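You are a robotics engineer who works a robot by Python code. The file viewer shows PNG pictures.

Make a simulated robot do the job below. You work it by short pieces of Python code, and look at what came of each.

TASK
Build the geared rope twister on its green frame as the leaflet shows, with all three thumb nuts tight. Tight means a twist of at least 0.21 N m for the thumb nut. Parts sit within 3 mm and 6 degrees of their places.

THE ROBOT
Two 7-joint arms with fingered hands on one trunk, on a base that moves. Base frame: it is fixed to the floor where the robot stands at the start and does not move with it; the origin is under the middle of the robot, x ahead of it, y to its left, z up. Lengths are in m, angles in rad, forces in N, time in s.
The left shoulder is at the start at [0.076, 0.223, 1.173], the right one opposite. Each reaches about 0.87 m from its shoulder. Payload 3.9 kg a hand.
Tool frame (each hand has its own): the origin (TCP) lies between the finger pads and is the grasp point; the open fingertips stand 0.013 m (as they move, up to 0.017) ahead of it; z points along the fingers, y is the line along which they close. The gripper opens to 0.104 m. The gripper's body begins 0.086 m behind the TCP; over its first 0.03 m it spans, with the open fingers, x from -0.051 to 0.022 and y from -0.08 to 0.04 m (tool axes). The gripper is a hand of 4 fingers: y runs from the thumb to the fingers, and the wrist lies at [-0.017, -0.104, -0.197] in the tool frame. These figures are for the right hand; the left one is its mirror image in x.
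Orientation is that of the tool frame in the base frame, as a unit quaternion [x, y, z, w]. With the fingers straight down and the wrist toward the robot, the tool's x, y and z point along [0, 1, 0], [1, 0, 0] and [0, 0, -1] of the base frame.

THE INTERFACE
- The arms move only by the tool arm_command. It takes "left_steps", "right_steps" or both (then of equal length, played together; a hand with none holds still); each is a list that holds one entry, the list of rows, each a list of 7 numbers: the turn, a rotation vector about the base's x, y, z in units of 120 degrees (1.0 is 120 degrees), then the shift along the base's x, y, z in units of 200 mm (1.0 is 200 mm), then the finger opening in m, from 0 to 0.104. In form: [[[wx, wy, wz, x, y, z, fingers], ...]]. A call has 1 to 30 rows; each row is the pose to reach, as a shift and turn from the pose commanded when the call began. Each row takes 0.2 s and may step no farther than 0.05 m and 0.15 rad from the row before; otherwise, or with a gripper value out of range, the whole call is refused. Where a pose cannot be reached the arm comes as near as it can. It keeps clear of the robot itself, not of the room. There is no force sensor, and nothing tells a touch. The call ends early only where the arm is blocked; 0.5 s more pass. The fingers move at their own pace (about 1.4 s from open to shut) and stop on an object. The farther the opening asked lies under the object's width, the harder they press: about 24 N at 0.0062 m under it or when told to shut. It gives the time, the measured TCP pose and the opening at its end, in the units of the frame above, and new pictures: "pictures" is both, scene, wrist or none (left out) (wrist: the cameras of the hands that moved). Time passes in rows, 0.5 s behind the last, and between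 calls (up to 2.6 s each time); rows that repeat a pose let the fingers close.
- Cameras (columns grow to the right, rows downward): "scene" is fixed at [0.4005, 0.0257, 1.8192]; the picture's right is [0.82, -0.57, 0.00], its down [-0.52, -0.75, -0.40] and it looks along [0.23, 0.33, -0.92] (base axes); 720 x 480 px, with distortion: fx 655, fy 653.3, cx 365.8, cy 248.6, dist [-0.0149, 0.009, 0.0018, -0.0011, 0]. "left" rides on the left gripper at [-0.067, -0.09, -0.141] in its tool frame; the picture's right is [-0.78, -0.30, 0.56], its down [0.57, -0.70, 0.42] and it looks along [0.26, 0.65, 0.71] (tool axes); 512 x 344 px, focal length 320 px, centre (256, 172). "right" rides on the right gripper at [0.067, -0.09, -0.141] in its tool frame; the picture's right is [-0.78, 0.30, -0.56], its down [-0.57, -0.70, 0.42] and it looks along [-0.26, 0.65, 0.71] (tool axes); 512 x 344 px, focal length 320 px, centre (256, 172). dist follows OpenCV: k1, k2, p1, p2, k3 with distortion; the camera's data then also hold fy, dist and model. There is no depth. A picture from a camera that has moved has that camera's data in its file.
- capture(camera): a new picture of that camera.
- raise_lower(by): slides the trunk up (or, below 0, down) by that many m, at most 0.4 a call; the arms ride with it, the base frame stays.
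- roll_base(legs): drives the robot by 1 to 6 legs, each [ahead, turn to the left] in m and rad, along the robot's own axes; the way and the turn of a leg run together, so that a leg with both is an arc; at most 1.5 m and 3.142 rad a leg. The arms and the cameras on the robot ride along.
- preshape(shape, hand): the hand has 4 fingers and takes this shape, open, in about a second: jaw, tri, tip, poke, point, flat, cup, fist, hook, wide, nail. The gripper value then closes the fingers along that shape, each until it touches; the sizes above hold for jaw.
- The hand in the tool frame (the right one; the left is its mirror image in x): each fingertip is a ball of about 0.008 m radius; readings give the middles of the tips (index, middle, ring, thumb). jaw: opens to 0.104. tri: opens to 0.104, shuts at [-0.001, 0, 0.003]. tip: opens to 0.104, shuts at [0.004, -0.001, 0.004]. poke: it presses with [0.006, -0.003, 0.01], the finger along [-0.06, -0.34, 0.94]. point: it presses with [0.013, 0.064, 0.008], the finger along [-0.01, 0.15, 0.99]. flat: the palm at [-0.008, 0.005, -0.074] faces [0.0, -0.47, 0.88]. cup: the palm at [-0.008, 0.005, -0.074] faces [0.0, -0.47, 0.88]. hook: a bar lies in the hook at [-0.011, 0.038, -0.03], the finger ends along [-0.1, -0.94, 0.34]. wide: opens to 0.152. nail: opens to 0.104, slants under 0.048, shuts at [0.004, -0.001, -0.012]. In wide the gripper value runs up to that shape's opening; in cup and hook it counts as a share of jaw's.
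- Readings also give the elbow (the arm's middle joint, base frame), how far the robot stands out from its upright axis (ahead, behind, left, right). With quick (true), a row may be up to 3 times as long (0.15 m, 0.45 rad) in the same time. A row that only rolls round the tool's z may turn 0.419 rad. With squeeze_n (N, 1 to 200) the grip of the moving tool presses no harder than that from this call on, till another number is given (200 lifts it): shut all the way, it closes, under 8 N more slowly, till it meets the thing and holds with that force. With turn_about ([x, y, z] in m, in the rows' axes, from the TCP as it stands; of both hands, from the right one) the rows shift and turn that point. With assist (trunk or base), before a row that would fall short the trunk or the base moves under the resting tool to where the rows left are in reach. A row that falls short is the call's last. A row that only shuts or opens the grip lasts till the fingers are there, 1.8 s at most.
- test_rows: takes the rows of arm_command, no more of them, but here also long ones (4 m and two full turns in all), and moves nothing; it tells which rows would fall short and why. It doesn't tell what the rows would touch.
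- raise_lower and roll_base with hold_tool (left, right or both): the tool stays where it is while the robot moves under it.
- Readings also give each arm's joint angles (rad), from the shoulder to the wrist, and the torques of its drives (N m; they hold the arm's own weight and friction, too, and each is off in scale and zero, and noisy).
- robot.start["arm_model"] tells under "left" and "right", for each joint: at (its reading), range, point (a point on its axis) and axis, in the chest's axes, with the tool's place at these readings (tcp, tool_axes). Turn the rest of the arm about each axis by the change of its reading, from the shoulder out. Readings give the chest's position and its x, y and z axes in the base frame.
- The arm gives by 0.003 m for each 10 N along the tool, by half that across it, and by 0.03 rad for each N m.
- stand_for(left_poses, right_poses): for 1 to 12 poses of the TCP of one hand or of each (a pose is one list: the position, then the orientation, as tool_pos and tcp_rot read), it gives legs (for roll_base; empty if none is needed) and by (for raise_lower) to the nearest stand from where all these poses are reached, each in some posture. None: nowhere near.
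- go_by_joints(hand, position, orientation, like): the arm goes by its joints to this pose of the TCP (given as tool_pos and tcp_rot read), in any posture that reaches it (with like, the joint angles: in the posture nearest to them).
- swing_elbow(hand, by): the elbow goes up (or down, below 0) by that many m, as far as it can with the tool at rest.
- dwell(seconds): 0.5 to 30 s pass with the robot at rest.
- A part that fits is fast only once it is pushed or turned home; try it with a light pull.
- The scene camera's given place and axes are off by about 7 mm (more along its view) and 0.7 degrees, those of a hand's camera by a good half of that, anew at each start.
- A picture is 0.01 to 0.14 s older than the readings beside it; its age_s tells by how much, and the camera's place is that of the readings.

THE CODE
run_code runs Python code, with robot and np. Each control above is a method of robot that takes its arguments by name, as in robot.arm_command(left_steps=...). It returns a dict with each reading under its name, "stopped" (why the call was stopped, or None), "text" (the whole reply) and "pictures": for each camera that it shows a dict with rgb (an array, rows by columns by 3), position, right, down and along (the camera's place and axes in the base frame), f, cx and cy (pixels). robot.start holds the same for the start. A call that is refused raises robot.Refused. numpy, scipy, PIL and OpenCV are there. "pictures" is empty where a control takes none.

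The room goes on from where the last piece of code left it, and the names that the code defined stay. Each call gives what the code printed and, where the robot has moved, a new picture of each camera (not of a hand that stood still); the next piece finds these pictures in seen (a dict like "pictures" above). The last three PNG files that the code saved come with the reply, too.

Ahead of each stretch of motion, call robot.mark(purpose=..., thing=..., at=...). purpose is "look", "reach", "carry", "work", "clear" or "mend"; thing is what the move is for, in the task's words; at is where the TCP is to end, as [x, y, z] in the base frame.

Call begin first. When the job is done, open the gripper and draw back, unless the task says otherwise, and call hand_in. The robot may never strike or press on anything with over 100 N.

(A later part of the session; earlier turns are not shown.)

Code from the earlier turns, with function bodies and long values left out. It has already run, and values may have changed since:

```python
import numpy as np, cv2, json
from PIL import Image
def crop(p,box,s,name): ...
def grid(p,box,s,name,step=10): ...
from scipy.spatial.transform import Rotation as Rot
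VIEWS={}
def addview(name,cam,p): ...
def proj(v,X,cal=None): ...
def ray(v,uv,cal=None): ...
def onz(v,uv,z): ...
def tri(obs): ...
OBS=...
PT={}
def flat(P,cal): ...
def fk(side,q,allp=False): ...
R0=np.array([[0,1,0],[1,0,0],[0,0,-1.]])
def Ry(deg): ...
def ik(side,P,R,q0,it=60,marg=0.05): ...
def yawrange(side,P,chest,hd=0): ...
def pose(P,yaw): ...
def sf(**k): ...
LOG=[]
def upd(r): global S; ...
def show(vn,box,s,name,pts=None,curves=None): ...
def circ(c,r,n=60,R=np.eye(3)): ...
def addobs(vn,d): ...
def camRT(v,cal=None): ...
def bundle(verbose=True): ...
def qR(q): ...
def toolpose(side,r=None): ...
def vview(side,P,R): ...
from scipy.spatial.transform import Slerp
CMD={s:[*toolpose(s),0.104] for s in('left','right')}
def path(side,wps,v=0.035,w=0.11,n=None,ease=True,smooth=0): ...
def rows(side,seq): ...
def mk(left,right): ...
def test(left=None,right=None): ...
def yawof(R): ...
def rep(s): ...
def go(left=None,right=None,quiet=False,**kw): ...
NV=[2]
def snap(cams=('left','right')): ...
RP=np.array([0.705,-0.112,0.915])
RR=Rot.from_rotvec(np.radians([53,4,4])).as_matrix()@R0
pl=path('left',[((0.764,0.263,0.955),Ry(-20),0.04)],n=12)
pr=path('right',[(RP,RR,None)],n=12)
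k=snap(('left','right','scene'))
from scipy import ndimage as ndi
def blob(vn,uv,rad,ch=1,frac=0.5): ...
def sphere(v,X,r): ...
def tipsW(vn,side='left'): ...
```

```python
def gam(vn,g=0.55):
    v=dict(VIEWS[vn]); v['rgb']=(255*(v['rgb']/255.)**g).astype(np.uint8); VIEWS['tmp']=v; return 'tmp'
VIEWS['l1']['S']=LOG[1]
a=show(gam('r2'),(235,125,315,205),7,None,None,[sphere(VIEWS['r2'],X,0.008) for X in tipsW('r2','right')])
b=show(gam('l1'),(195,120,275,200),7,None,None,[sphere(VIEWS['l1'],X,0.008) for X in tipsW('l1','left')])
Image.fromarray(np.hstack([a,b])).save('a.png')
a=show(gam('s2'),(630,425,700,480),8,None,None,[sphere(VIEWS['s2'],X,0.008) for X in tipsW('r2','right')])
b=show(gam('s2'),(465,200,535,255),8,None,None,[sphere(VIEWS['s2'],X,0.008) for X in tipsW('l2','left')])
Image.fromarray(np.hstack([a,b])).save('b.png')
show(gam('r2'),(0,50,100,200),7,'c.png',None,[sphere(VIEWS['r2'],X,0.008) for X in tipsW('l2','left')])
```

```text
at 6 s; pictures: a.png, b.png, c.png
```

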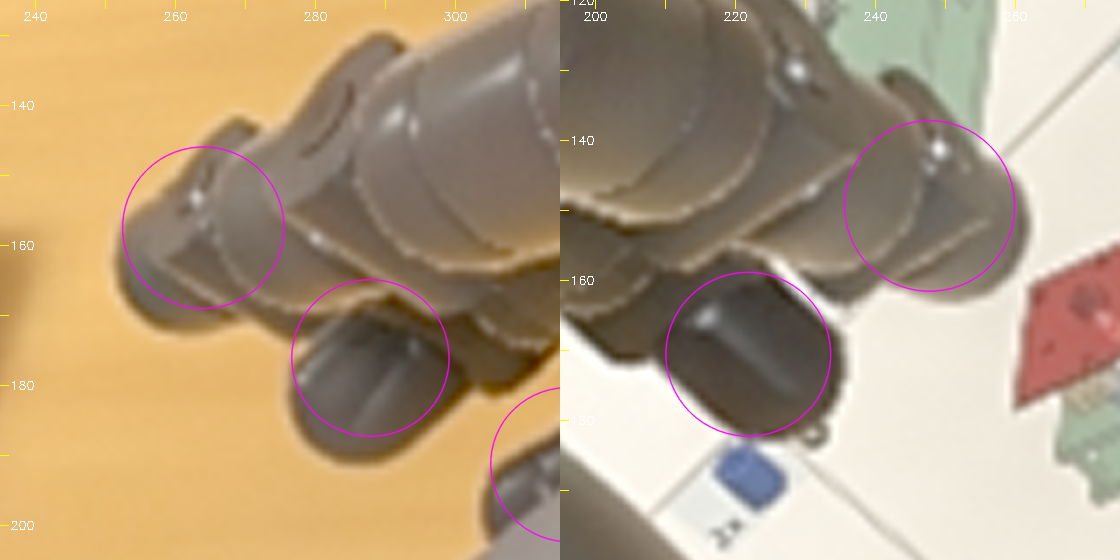

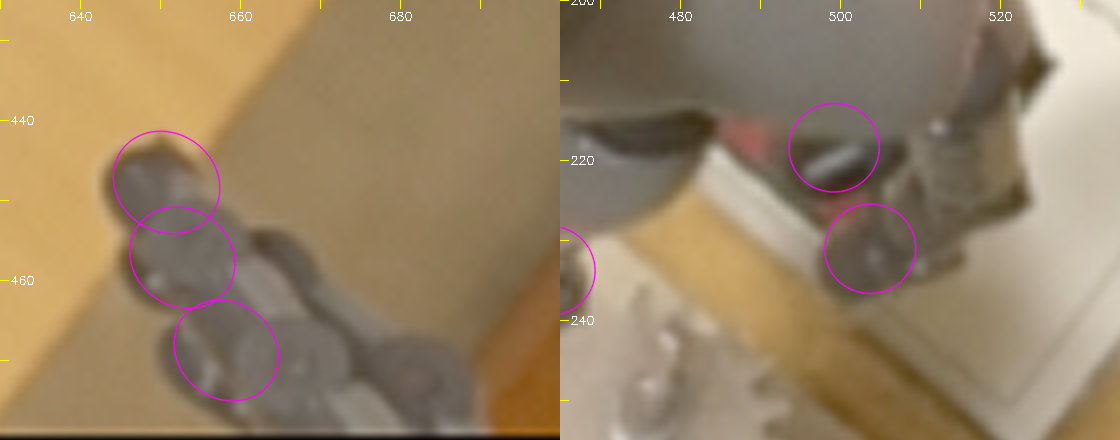

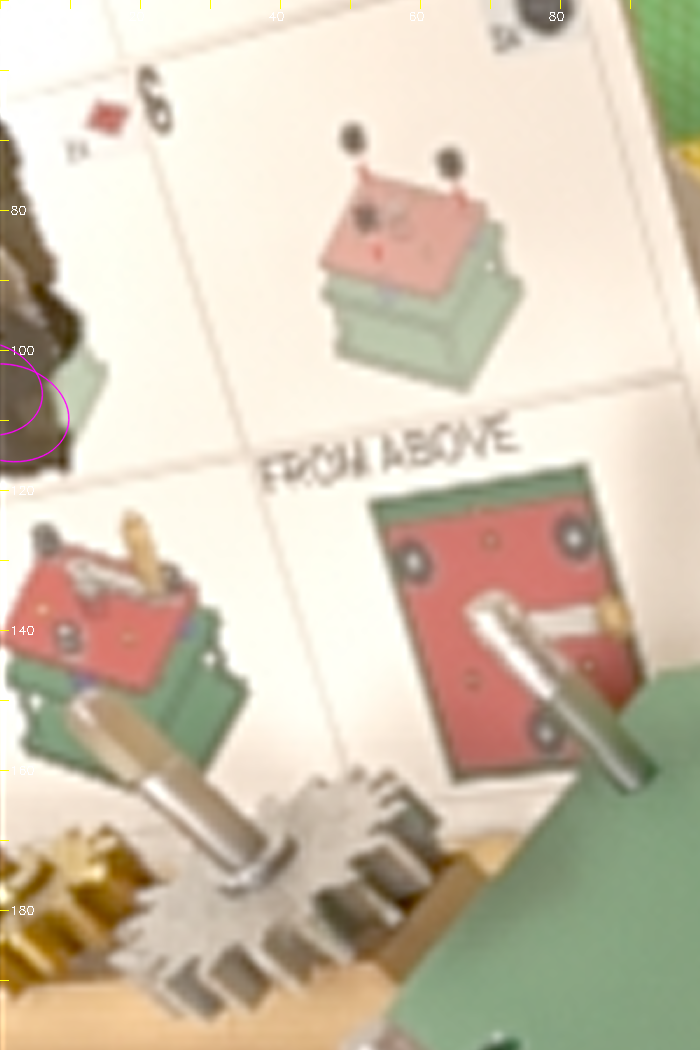

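```python
def gearpts(N,rr,rt,ph,m=3):
    # outline of a gear with N teeth, tooth centred at angle ph (deg)
    p=2*np.pi/N; rp=(rr+rt)/2+0.0003; out=[]
    prof=[(-0.5,rr),(-0.25,rr),(-0.21,rp),(-0.08,rt),(0.08,rt),(0.21,rp),(0.25,rr)]
    for k in range(N):
        for a,r in prof:
            t=np.radians(ph)+p*(k+a); out.append((r*np.cos(t),r*np.sin(t),0))
    out=np.array(out+[out[0]])
    f=np.linspace(0,1,m,endpoint=False)[None,:,None]
    return np.r_[(out[:-1,None]*(1-f)+out[1:,None]*f).reshape(-1,3),out[:1]]
def grads(vn,sg=0.7):
    v=VIEWS[vn]; key='G%.2f'%sg
    if key not in v:
        im=np.sqrt(v['rgb'].astype(np.float32)/255)
        v[key]=np.stack([ndi.gaussian_filter(im,(sg,sg,0),order=(0,1,0)),ndi.gaussian_filter(im,(sg,sg,0),order=(1,0,0))],-1).reshape(im.shape[0],im.shape[1],6)
    return v[key]
def escore(vn,C,sg=0.7):
    u=proj(VIEWS[vn],C); t=np.diff(u,axis=0); m=(u[1:]+u[:-1])/2; L=np.linalg.norm(t,axis=1)+1e-9; n=np.c_[t[:,1],-t[:,0]]/L[:,None]
    G=grads(vn,sg); g=np.stack([ndi.map_coordinates(G[...,i],[m[:,1],m[:,0]],order=1) for i in range(6)],-1).reshape(-1,3,2)
    e=np.linalg.norm((g*n[:,None]).sum(-1),axis=1); return (np.sqrt(e+1e-3)*L).sum()/L.sum()
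from scipy.optimize import minimize
def efit(model,x0,sc,vns,sgs=(1.2,0.7)):
    x=np.array(x0,float); sc=np.array(sc,float)
    for sg in sgs:
        f=lambda y:-sum(escore(vn,C,sg) for C in model(x+y*sc) for vn in vns)
        s=minimize(f,np.zeros(len(x)),method='Nelder-Mead',options=dict(initial_simplex=np.r_[[np.zeros(len(x))],np.eye(len(x))],xatol=0.02,fatol=1e-6,maxfev=700)); x=x+s.x*sc
    return x,-s.fun
c=tri(dict(l2=(324,266),r2=(37,173.5),r0=(82,54.5),l1=(441,164))); print(c)
sunm=lambda x:[gearpts(18,x[4],x[5],x[3])+x[:3]]
best=max([efit(sunm,np.r_[c,ph,0.0235,0.03],[.001,.001,.001,3,.001,.001],['l2','l1','r0','s0','r2']) for ph in (1,11)],key=lambda a:a[1]); print(best)
SUN=best[0]
ims=[]
for vn in ['l2','r2','l1','r0']:
    u=proj(VIEWS[vn],SUN[:3]+[0,0,.01]).astype(int); 
    ims.append(show(vn,(u[0]-50,u[1]-50,u[0]+50,u[1]+50),6,None,None,sunm(SUN)+[circ(SUN[:3]+[0,0,h],r) for h,r in((0.002,.008),(0.031,.005),(0.05,.003))]))
Image.fromarray(np.vstack([np.hstack(ims[:2]),np.hstack(ims[2:])])).save('a.png')
```

```text
[0.7678 0.2634 0.8607]
(array([ 0.7676,  0.2638,  0.8602, 11.1812,  0.0238,  0.0293]), np.float64(1.3728888734050748))
at 6 s; pictures: a.png
```

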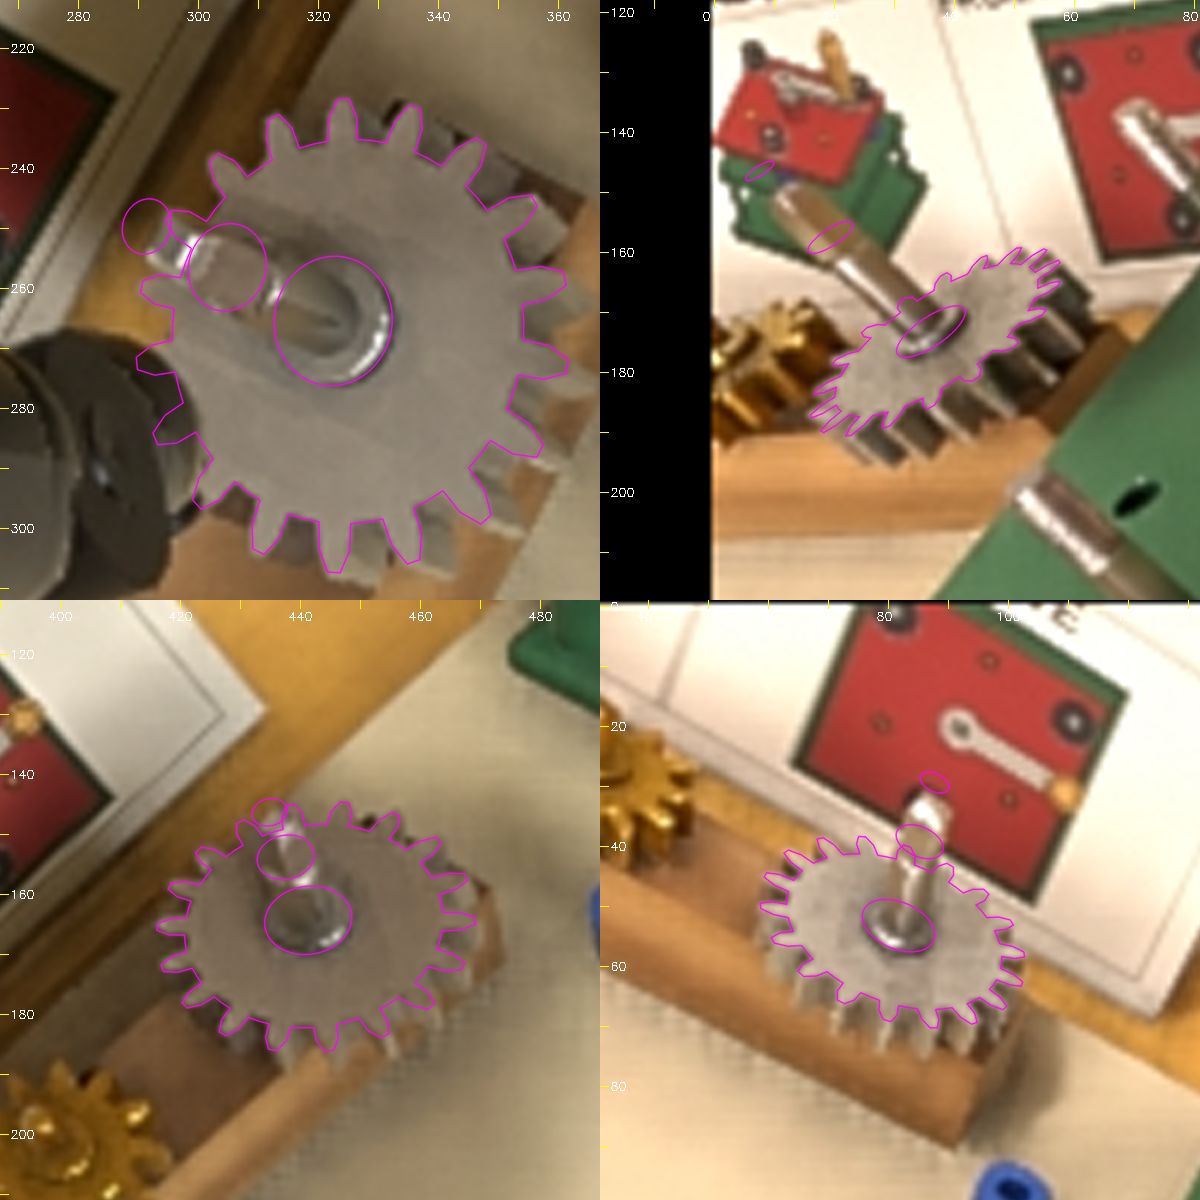

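```python
plm=lambda x:[gearpts(12,0.0148,0.0205,x[3])+x[:3]]
PL={}
for i,o in enumerate([dict(l1=(401.5,203.8),s0=(441.5,226),r0=(30.5,26)),dict(l1=(361.5,239.5),s0=(409.7,198.7)),dict(l1=(323.5,274),s0=(379,172))]):
    c=tri(o); c2=onz(VIEWS['l1'],o['l1'],0.8602)
    b=max([efit(plm,np.r_[c2,ph],[.001,.001,.001,4],['l1','s0','l0']+(['r0'] if i==0 else [])) for ph in (1,11,21)],key=lambda a:a[1]); PL[i]=b[0]; print(c,b)
ims=[]
for vn,i in [('l1',0),('r0',0),('l1',2)]:
    u=proj(VIEWS[vn],PL[i][:3]+[0,0,.005]).astype(int)
    ims.append(show(vn,(u[0]-25,u[1]-25,u[0]+25,u[1]+25),8,None,None,plm(PL[i])+[circ(PL[i][:3]+[0,0,h],r) for h,r in((0.002,.007),(0.02,.003))]))
b=grid(VIEWS['l2'],(40,40,90,90),8,None); c=grid(VIEWS['l1'],(215,55,265,105),8,None); d=grid(VIEWS['l2'],(255,294,305,344),8,None)
Image.fromarray(np.vstack([np.hstack(ims),np.hstack([b,c,d])])).save('a.png')
```

```text
[0.7509 0.3304 0.8623] (array([ 0.7538,  0.3319,  0.8595, 26.009 ]), np.float64(1.1664417652620167))
[0.739  0.3991 0.8587] (array([ 0.7403,  0.4005,  0.8594, 25.9979]), np.float64(0.8708778638926215))
[0.7245 0.4665 0.862 ] (array([ 0.7264,  0.4687,  0.8602, 25.7437]), np.float64(0.8382761904917154))
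at 6 s; pictures: a.png
```

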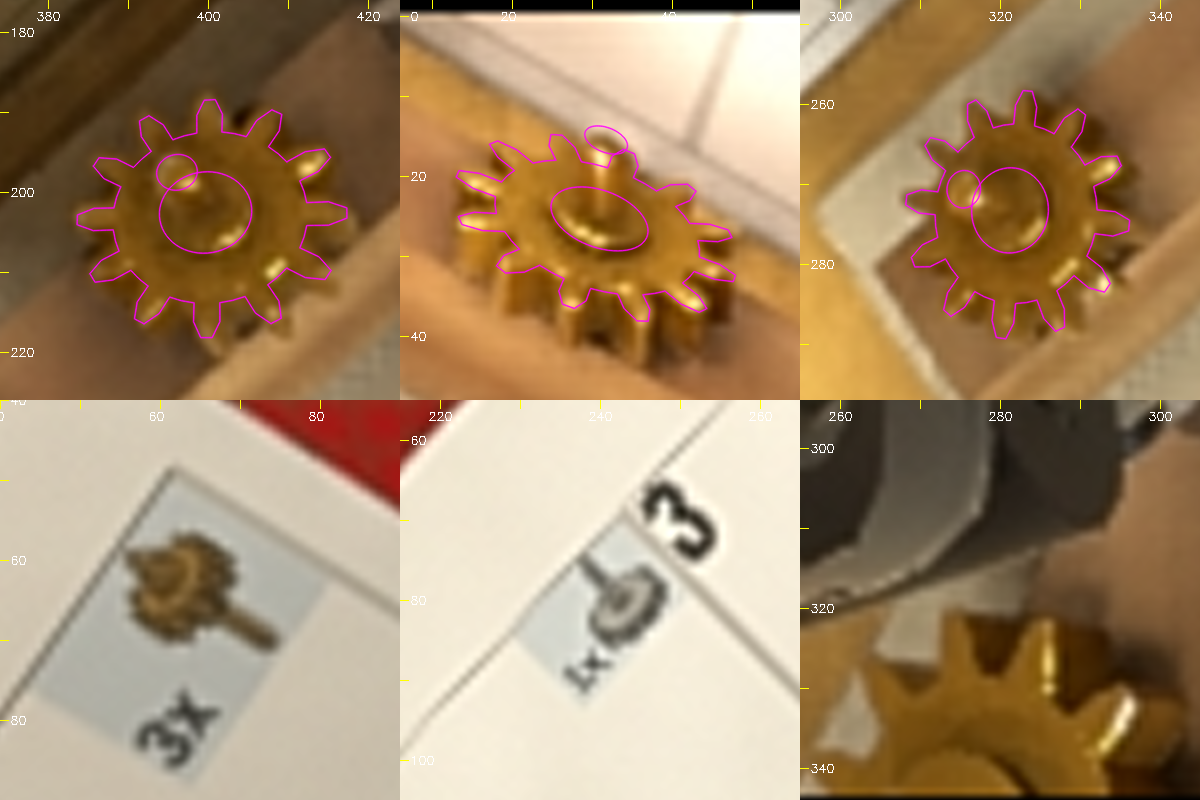

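```python
def tcp_for(X,R,off): return np.array(X,float)-R@np.array(off,float)
R=Ry(-20); P=tcp_for([SUN[0],SUN[1],0.880],R,[0.0015,0.002,0.004])
robot.mark(purpose='reach',thing='large gear',at=P.tolist())
go(path('left',[(P+[0,0,0.035],R,0.032),(P,R,0.032)],v=0.02)); k=snap()
def sunlines(x): return sunm(x)+[circ(x[:3]+[0,0,h],r) for h,r in((0.002,.008),(0.02,.005),(0.043,.003))]
a=show(gam('l%d'%k,.7),(190,140,360,320),5,None,None,sunlines(SUN)+[sphere(VIEWS['l%d'%k],X,0.008) for X in tipsW('l%d'%k)])
Image.fromarray(a).save('a.png')
show(gam('r%d'%k,.7),(0,90,100,210),7,'b.png',None,sunlines(SUN)+[sphere(VIEWS['r%d'%k],X,0.008) for X in tipsW('l%d'%k)])
```

```text
left P [0.7658 0.2639 0.8834] err mm [ 0.6  0.8 -0.6] rot err deg [ 0.    0.   -0.11] yaw -20.1 gap 0.0308
  q [0.281, 0.88, -0.312, 1.972, 0.803, -1.204, 0.267] tq [13.01, 8.4, 11.34, 3.53, -0.85, 1.08, -0.04]
  tips [[-0.0092, 0.0245, 0.0036], [0.0114, 0.0238, 0.0044], [0.0302, -0.007, -0.0547], [-0.0006, -0.025, 0.003]]
views 3
at 7 s; pictures: scene, left, a.png, b.png
```

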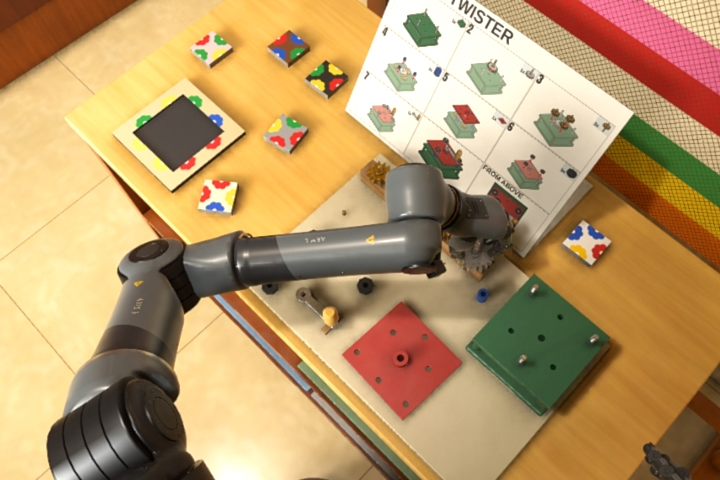

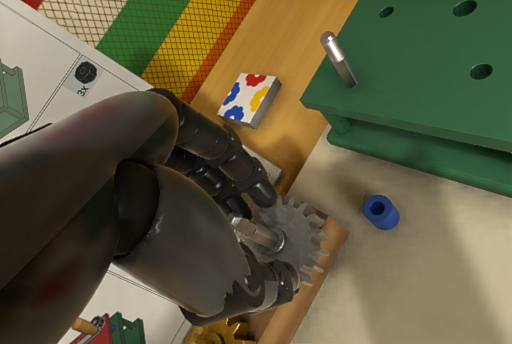

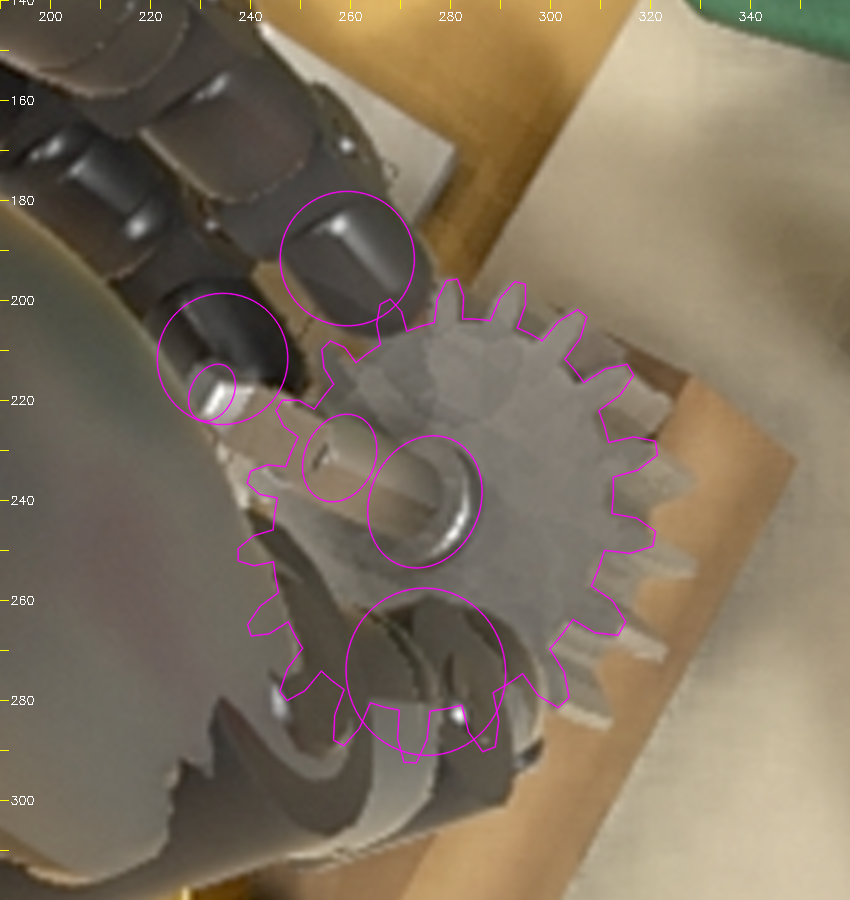

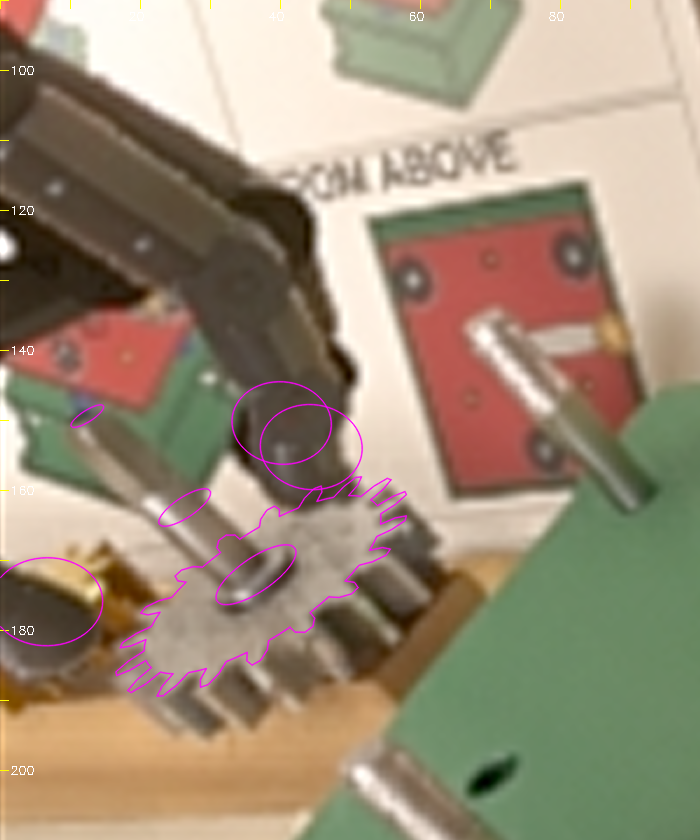

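```python
def hold(side,g,n=1): return [(CMD[side][0],CMD[side][1],g)]*n
go(hold('left',0.0),squeeze_n=12); k=snap()
a=show(gam('l%d'%k,.7),(190,140,360,320),5,'a.png',None,sunlines(SUN)+[sphere(VIEWS['l%d'%k],X,0.008) for X in tipsW('l%d'%k)])
show(gam('r%d'%k,.7),(0,90,100,210),7,'b.png',None,sunlines(SUN)+[sphere(VIEWS['r%d'%k],X,0.008) for X in tipsW('l%d'%k)]);
```

```text
left P [0.7659 0.2638 0.8834] err mm [ 0.7  0.7 -0.6] rot err deg [ 0.07 -0.09 -0.2 ] yaw -20.2 gap 0.0002
  q [0.281, 0.88, -0.312, 1.972, 0.803, -1.204, 0.267] tq [12.92, 8.3, 11.43, 3.41, -0.92, 1.14, -0.06]
  tips [[-0.0069, 0.0054, 0.0042], [0.0113, 0.0094, 0.0038], [0.0304, -0.0074, -0.055], [0.0005, -0.0076, 0.0028]]
views 4
at 9 s; pictures: scene, left, a.png, b.png
```

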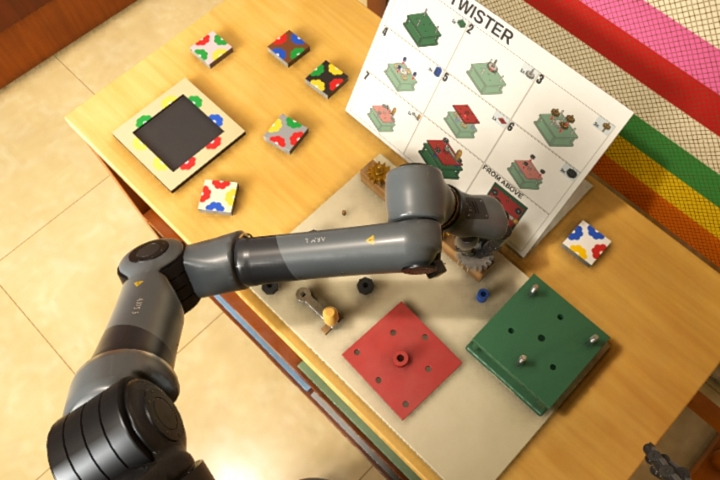

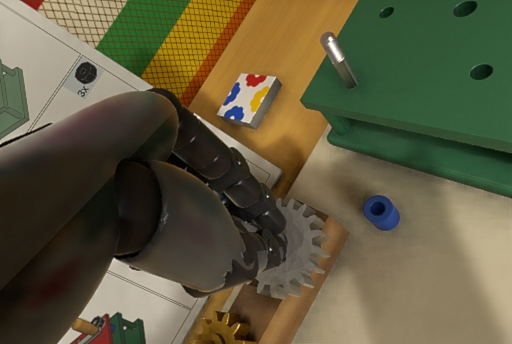

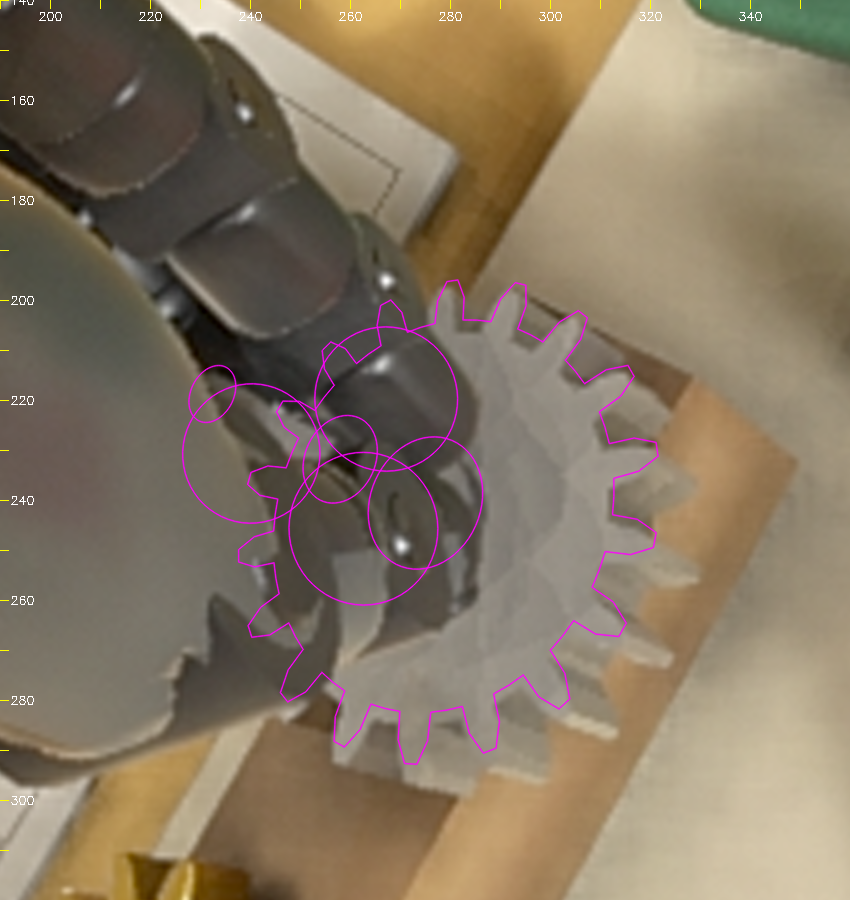

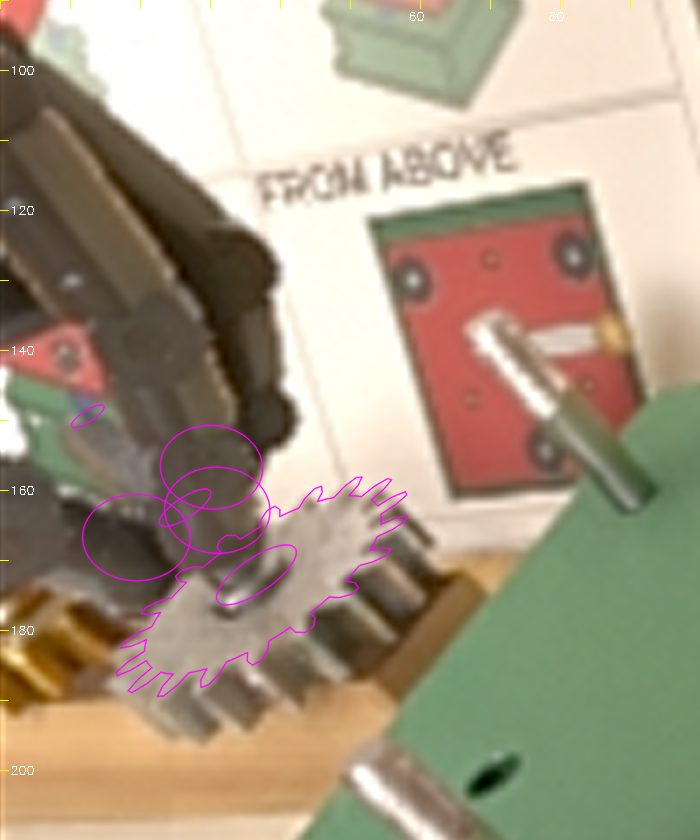

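```python
Pg=CMD['left'][0].copy(); R=CMD['left'][1]
d=np.r_[PT['hO'][:2]-SUN[:2],0]
robot.mark(purpose='carry',thing='large gear',at=(Pg+d+[0,0,0.07]).tolist())
seq=[(Pg+[0,0,h],R,0.0) for h in (0.004,0.012,0.024,0.042,0.064)]+[(Pg+d*f+[0,0,h],R,0.0) for f,h in((0.05,0.08),(0.2,0.086),(0.4,0.086),(0.6,0.086),(0.78,0.084),(0.92,0.08),(1,0.074),(1,0.07))]
go(seq); k=snap()
SUNH=SUN.copy(); SUNH[:3]+=d+[0,0,0.07]
a=show(gam('l%d'%k,.7),(190,140,400,330),5,'a.png',PT,sunlines(SUNH))
show(gam('r%d'%k,.7),(20,70,190,240),6,'b.png',PT,sunlines(SUNH));
```

```text
left P [0.7579 0.0995 0.9539] err mm [ 1.3  0.8 -0.1] rot err deg [ 0.07 -0.09 -0.11] yaw -20.1 gap 0.0002
  q [0.611, 0.698, -0.592, 2.065, 0.63, -1.47, 0.63] tq [15.78, 3.36, 11.13, 3.6, -1.14, 1.17, -0.06]
  tips [[-0.0069, -0.0007, 0.0028], [0.0113, 0.0094, 0.0038], [0.0304, -0.0045, -0.0635], [-0.001, -0.006, 0.0018]]
views 5
at 12 s; pictures: scene, left, a.png, b.png
```

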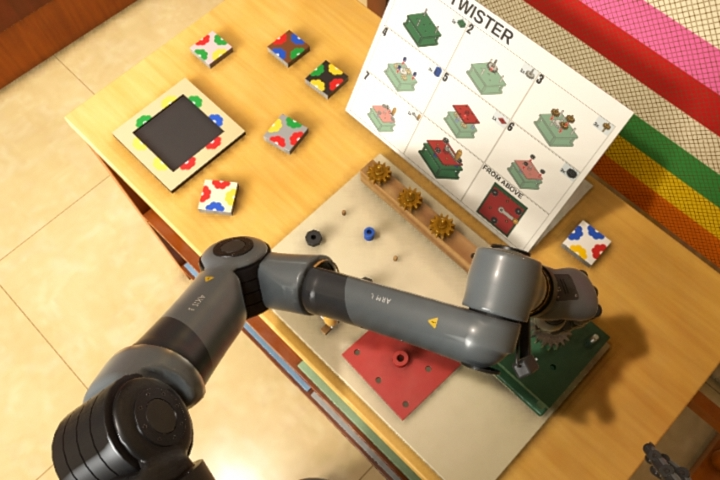

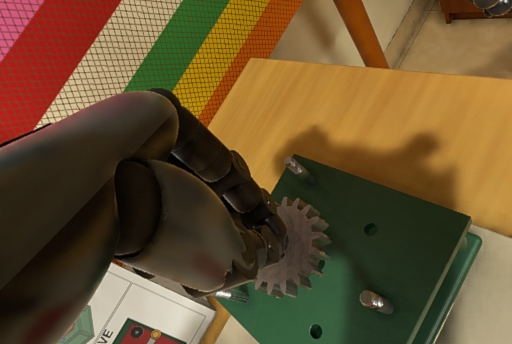

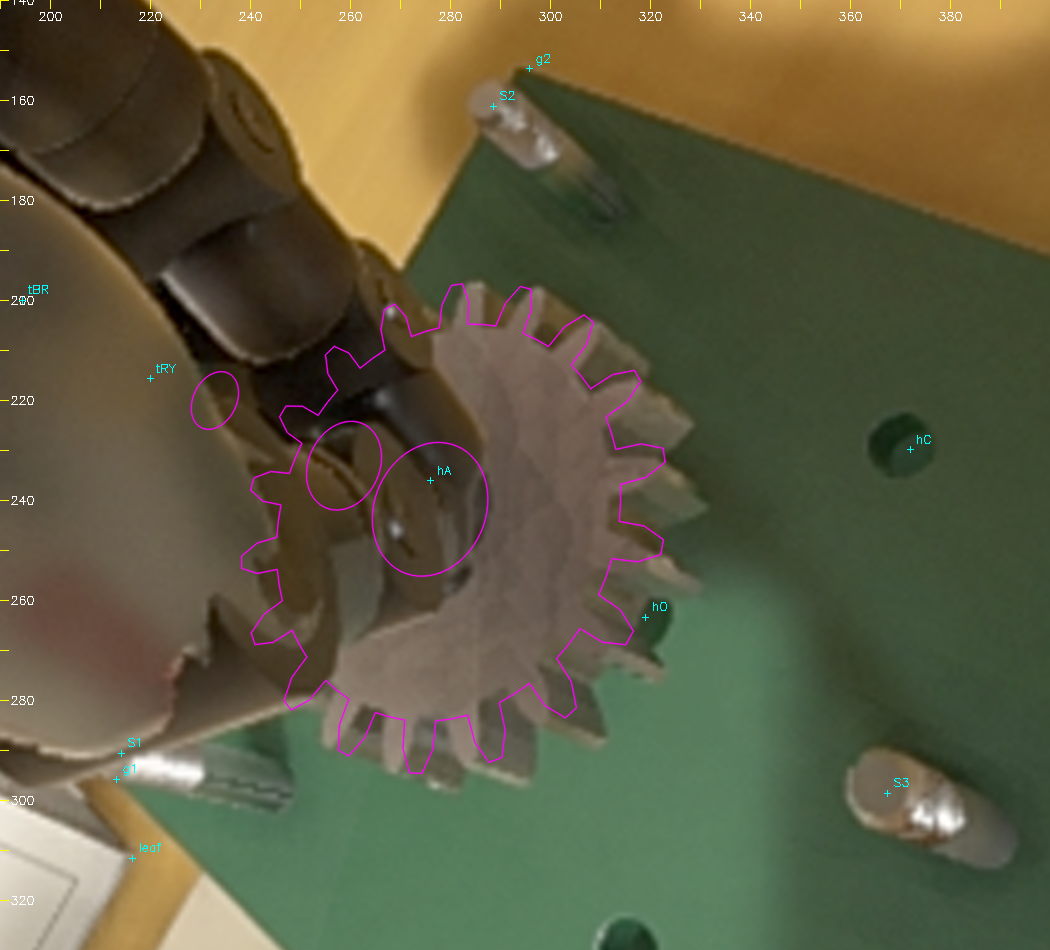

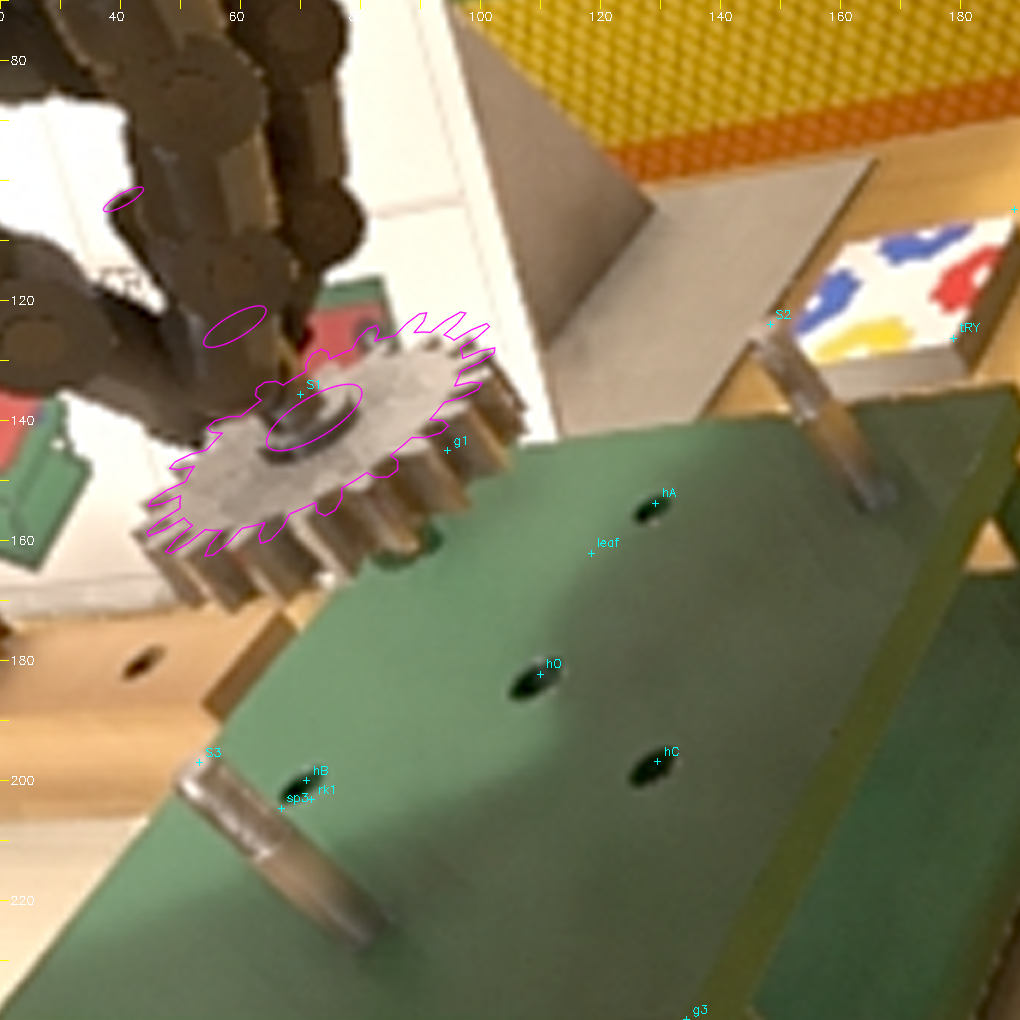

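```python
def autoholes(vn,names,tol=3.5):
    v=VIEWS[vn]; o={}
    for n in names:
        uv=proj(v,PT[n]); z=(PT[n]-v['position'])@v['along']; rad=(0.0055 if n=='hO' else 0.0047)*v['f']/z
        if not(rad<uv[0]<512-rad and rad<uv[1]<344-rad): continue
        c,r=blob(vn,uv,rad); c,r=blob(vn,c,rad); print(vn,n,np.round(c,1),np.round(c-uv,1),round(r*z/v['f']*1000,1))
        if np.abs(c-uv).max()<tol: o[n]=tuple(c)
    return o
addobs('l3',autoholes('l3',['hO','hA','hB'])); addobs('l5',autoholes('l5',['hB','hC'])); addobs('r5',autoholes('r5',['hO','hA','hC']))
addobs('l5',dict(S2=(287.8,160.8),S3=(366.6,297.6),g2=(293.6,153.3)))
addobs('r5',dict(S2=(147.7,125.3),S3=(52.4,198.4)))
OBS['hO'].pop('l0',None); OBS['hA'].pop('l0',None); OBS.pop('suntop',None)
grid(VIEWS[gam('l5')],(400,180,500,280),8,'a.png')
grid(VIEWS[gam('l3')],(280,0,420,240),5,'b.png');
```

```text
l3 hA [386.2  11.8] [-0.8 -0.7] 3.8
l3 hB [481.   71.3] [-0.5 -0.6] 4.5
l5 hB [315.7 331.3] [-1.7 -0.7] 4.4
l5 hC [370.1 229. ] [-1.9 -0.9] 10.3
r5 hO [120.4 185.5] [10.5  3.2] 7.4
r5 hA [128.6 154.9] [-0.5  1.1] 2.9
r5 hC [128.7 197.9] [-0.8  1. ] 3.1
at 12 s; pictures: a.png, b.png
```

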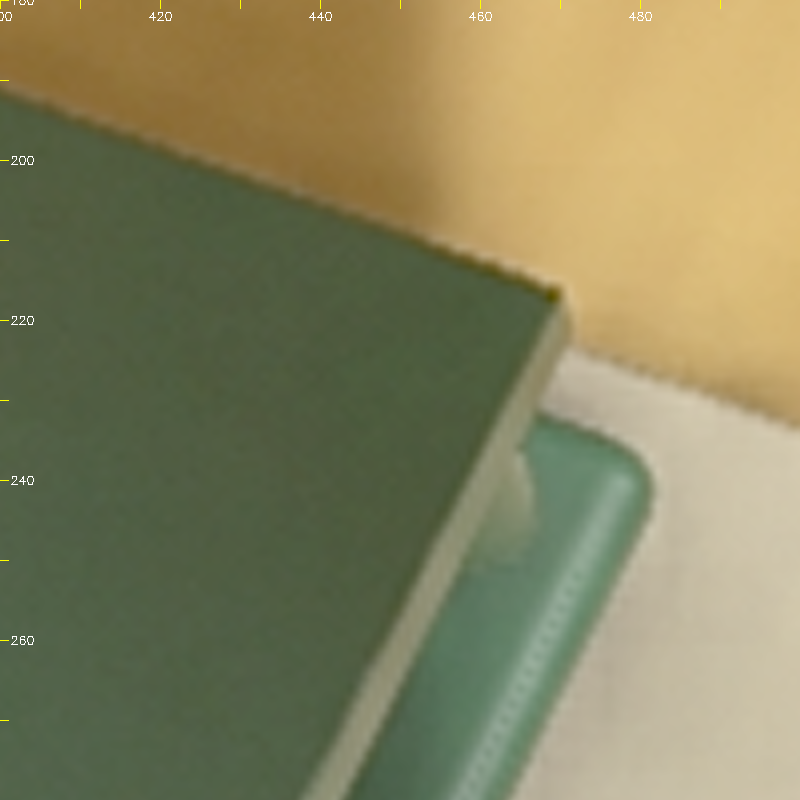

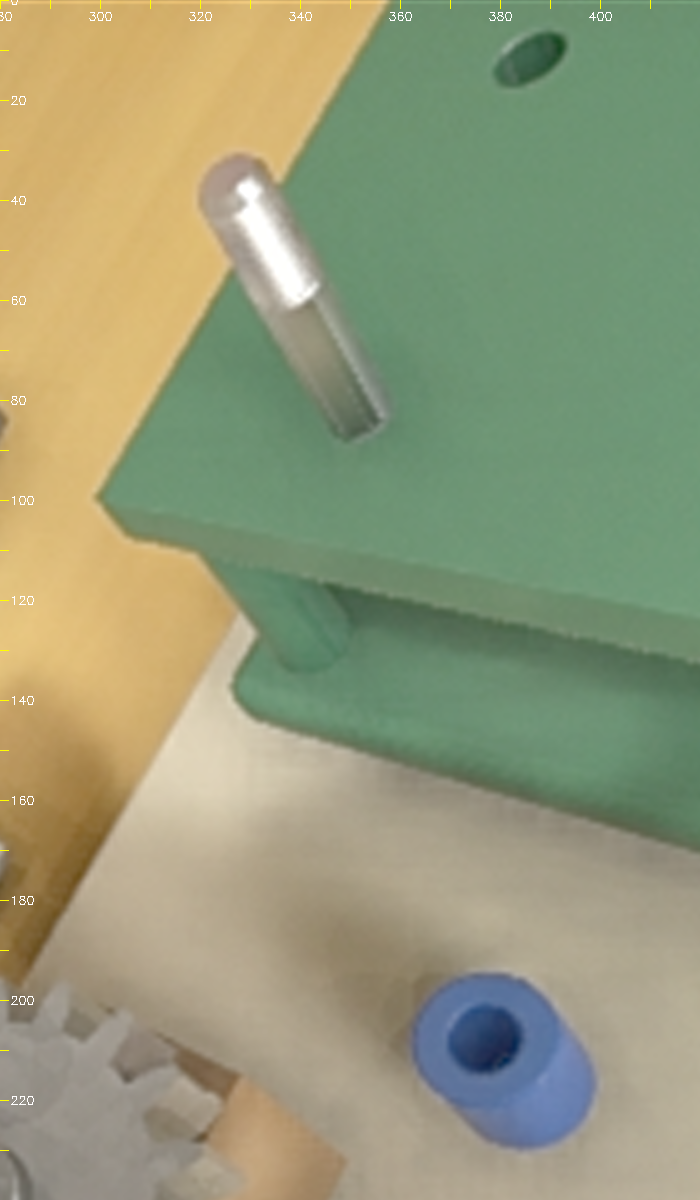

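```python
def escore2(vn,u,sg=0.7):
    t=np.diff(u,axis=0); m=(u[1:]+u[:-1])/2; L=np.linalg.norm(t,axis=1)+1e-9; n=np.c_[t[:,1],-t[:,0]]/L[:,None]
    G=grads(vn,sg); g=np.stack([ndi.map_coordinates(G[...,i],[m[:,1],m[:,0]],order=1) for i in range(6)],-1).reshape(-1,3,2)
    e=np.linalg.norm((g*n[:,None]).sum(-1),axis=1); return (np.sqrt(e+1e-3)*L).sum()/L.sum()
def fitshift(vn,C,rng=3):
    u=proj(VIEWS[vn],C); g=np.arange(-rng,rng+.1,1)
    b=max(((escore2(vn,u+[a,c],1.0),a,c) for a in g for c in g))
    s=minimize(lambda d:-escore2(vn,u+d),b[1:],method='Nelder-Mead',options=dict(initial_simplex=np.array(b[1:])+[[0,0],[.4,0],[0,.4]],xatol=.02))
    return s.x,-s.fun
HR={'hO':0.0053,'hA':0.0043,'hB':0.0043,'hC':0.0043,'sp1':0.0045,'sp2':0.0045,'sp3':0.0045}
def autoholes(vn,names,rng=3,pr=True):
    v=VIEWS[vn]; o={}
    for n in names:
        uv=proj(v,PT[n]); d,sc=fitshift(vn,circ(PT[n],HR[n],32),rng); o[n]=tuple(uv+d)
        if pr: print(vn,n,np.round(uv+d,1),np.round(d,1),round(sc,3))
    return o
addobs('l2',autoholes('l2',['hO','hA','hB','sp3']))
addobs('l3',autoholes('l3',['hO','hA','hB','sp3'])); addobs('l5',autoholes('l5',['hB','hC'])); addobs('r5',autoholes('r5',['hO','hA','hC']))
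addobs('l5',dict(g3=(470.1,215.9))); addobs('l3',dict(g1=(298.8,99.3),S1=(326.6,36.6)))
bundle(False)
for n in ['hO','hA','hB','hC','S1','S2','S3','sp3']: print(n,PT[n],{vn:np.round(proj(VIEWS[vn],PT[n])-uv,1).tolist() for vn,uv in OBS[n].items()})
def gear6(x,N=18,rr=0.0238,rt=0.0293,h=0):
    Rg=Rot.from_rotvec(np.radians([x[4],x[5],0])).as_matrix()
    return (gearpts(N,rr,rt,x[3])+[0,0,h])@Rg.T+x[:3]
def sector(C,x,a0,a1):
    a=(np.degrees(np.arctan2(C[:-1,1]-x[1],C[:-1,0]-x[0]))-a0)%360; m=np.where(a<(a1-a0))[0]
    return m[np.argsort(np.round((m-m[np.argmin(a[m])])%(len(C)-1)))]
def fitgear(x0,specs,N=18,rr=0.0238,rt=0.0293,sgs=(1.3,0.7),tp=0.0003):
    x=np.array(x0,float); sc=np.array([.001,.001,.001,2,2,2])
    idx=[sector(gear6(x,N,rr,rt),x,a0,a1) for _,a0,a1,_h in specs]
    for sg in sgs+sgs[-1:]:
        def f(y):
            z=x+y*sc
            return -sum(escore(vn,gear6(z,N,rr,rt,h)[i],sg)*len(i) for (vn,_,_,h),i in zip(specs,idx))/sum(map(len,idx))+tp*1e-2*(z[4]**2+z[5]**2)
        s=minimize(f,np.zeros(6),method='Nelder-Mead',options=dict(initial_simplex=np.r_[[np.zeros(6)],np.eye(6)],xatol=0.02,fatol=1e-6,maxfev=600)); x=x+s.x*sc
    return x,-s.fun
x0=np.r_[SUNH[:3]-[0,0,.001],SUN[3]-4,0,0]
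specs=[('l5',150,340,0),('r5',150,360,0)]
res=[fitgear(x0+[0,0,0,dp,0,0],specs) for dp in(-2,2)]; print(res); G=max(res,key=lambda a:a[1])[0]
a=show(gam('l5',.7),(230,180,340,310),6,None,None,[gear6(G),gear6(G,h=-0.012)])
b=show(gam('r5',.7),(30,90,140,220),6,None,PT,[gear6(G),gear6(G,h=-0.012)]); Image.fromarray(np.hstack([a,b])).save('a.png')
```

```text
l2 hO [472.8  88.5] [-0.2 -0.2] 0.432
l2 hA [409.4  81.6] [-0.2 -0.3] 0.418
l2 hB [485.9 143.5] [-0.2 -0.1] 0.421
l2 sp3 [402.7 238.7] [-0.3  0.3] 0.408
l3 hO [464.2   8.2] [-1.  -0.7] 0.392
l3 hA [385.9  12. ] [-1.1 -0.6] 0.404
l3 hB [480.5  71.2] [-0.9 -0.7] 0.427
l3 sp3 [376.9 207.8] [-0.8  0.4] 0.391
l5 hB [315.7 331. ] [-1.8 -1. ] 0.479
l5 hC [370.2 229. ] [-1.7 -0.8] 0.298
r5 hO [109.2 183.4] [-0.7  1. ] 0.448
r5 hA [128.7 154.7] [-0.5  0.8] 0.454
r5 hC [128.7 197.9] [-0.8  0.9] 0.46
{'scene': array([-0.0097, -0.01  , -0.0092,  0.0044, -0.0008,  0.017 ]), 'left': array([-0.006 , -0.0074,  0.0042,  0.0003,  0.0016,  0.0026]), 'right': array([ 0.0042,  0.0007, -0.0069,  0.0009, -0.002 , -0.0064])} cost 91.27690864524399
{'r0': [-1.2, -0.6, -0.4, -0.0, 0.2, -0.2], 'r1': [-0.7, -0.6, -0.1, -0.2, 0.5, -0.1], 'r2': [1.1, 0.6, -0.2, 0.1, -0.4, 0.1], 'l2': [-0.1, -0.7, 0.9, -0.0, 0.2, -0.2], 'l3': [-0.1, 0.7, -0.0, 0.3, -0.0, 0.3], 'r5': [1.0, 0.6, 0.3, 0.2, -0.3, 0.1], 'l0': [1.0, -0.3, -0.9, -0.1, -0.4, 0.2], 'l5': [-0.4, 1.0, 0.2, 0.1, 0.1, -0.2], 'l1': [-0.9, -1.1, 0.2, -0.3, 0.1, 0.0]}
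hO [0.7594 0.0998 0.872 ] {'s0': [-0.0, -0.0], 'r0': [-0.0, 0.0], 'r1': [0.1, -0.0], 'r2': [0.1, -0.1], 'l2': [0.1, 0.3], 'l3': [0.0, 0.0], 'r5': [0.1, -0.1]}
hA [0.8034 0.1086 0.872 ] {'s0': [0.3, -0.1], 'r0': [0.1, -0.1], 'r1': [0.1, -0.0], 'r2': [0.0, -0.0], 'l2': [0.0, 0.4], 'l3': [0.1, -0.0], 'r5': [-0.1, 0.1]}
hB [0.7299 0.1334 0.8719] {'s0': [0.2, -0.1], 'r0': [0.0, -0.1], 'l0': [0.1, 0.2], 'r1': [0.1, 0.1], 'r2': [0.0, -0.3], 'l2': [0.1, 0.0], 'l3': [-0.1, -0.0], 'l5': [0.1, 0.1]}
hC [0.7451 0.0575 0.8719] {'s0': [-0.1, -0.0], 'r0': [-0.0, -0.1], 'r1': [0.1, 0.0], 'r2': [0.0, -0.2], 'l5': [0.1, 0.1], 'r5': [0.1, -0.0]}
S1 [0.788  0.1603 0.9109] {'s0': [0.3, 0.0], 'r0': [0.2, 0.1], 'l0': [-0.1, 0.1], 'r1': [-0.2, 0.3], 'r2': [-0.1, 0.3], 'l2': [-0.1, -0.1], 'l3': [-0.1, -0.0]}
S2 [0.8094 0.0552 0.9107] {'s0': [0.0, -0.1], 'r0': [0.0, -0.1], 'r1': [0.1, 0.4], 'r2': [-0.1, 0.3], 'l5': [-0.3, -0.1], 'r5': [-0.0, -0.1]}
S3 [0.7069 0.0892 0.9109] {'s0': [0.3, -0.1], 'r0': [0.3, 0.5], 'r1': [-0.9, 0.5], 'r2': [0.1, 0.1], 'l5': [-0.3, -0.0], 'r5': [-0.0, -0.0]}
sp3 [0.7465 0.2096 0.8284] {'s0': [0.1, -0.1], 'l0': [-0.1, 0.3], 'r0': [0.1, 0.2], 'l1': [-0.2, -0.0], 'r1': [-0.2, -0.1], 'l2': [0.4, 0.1], 'l3': [-0.1, -0.2]}
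[(array([ 0.7584,  0.0996,  0.9301,  7.1605, -0.5409,  4.3418]), np.float64(0.3355889669600027)), (array([ 0.7584,  0.0996,  0.9301,  7.1669, -0.4885,  4.3233]), np.float64(0.3382158680256618))]
at 12 s; pictures: a.png
```

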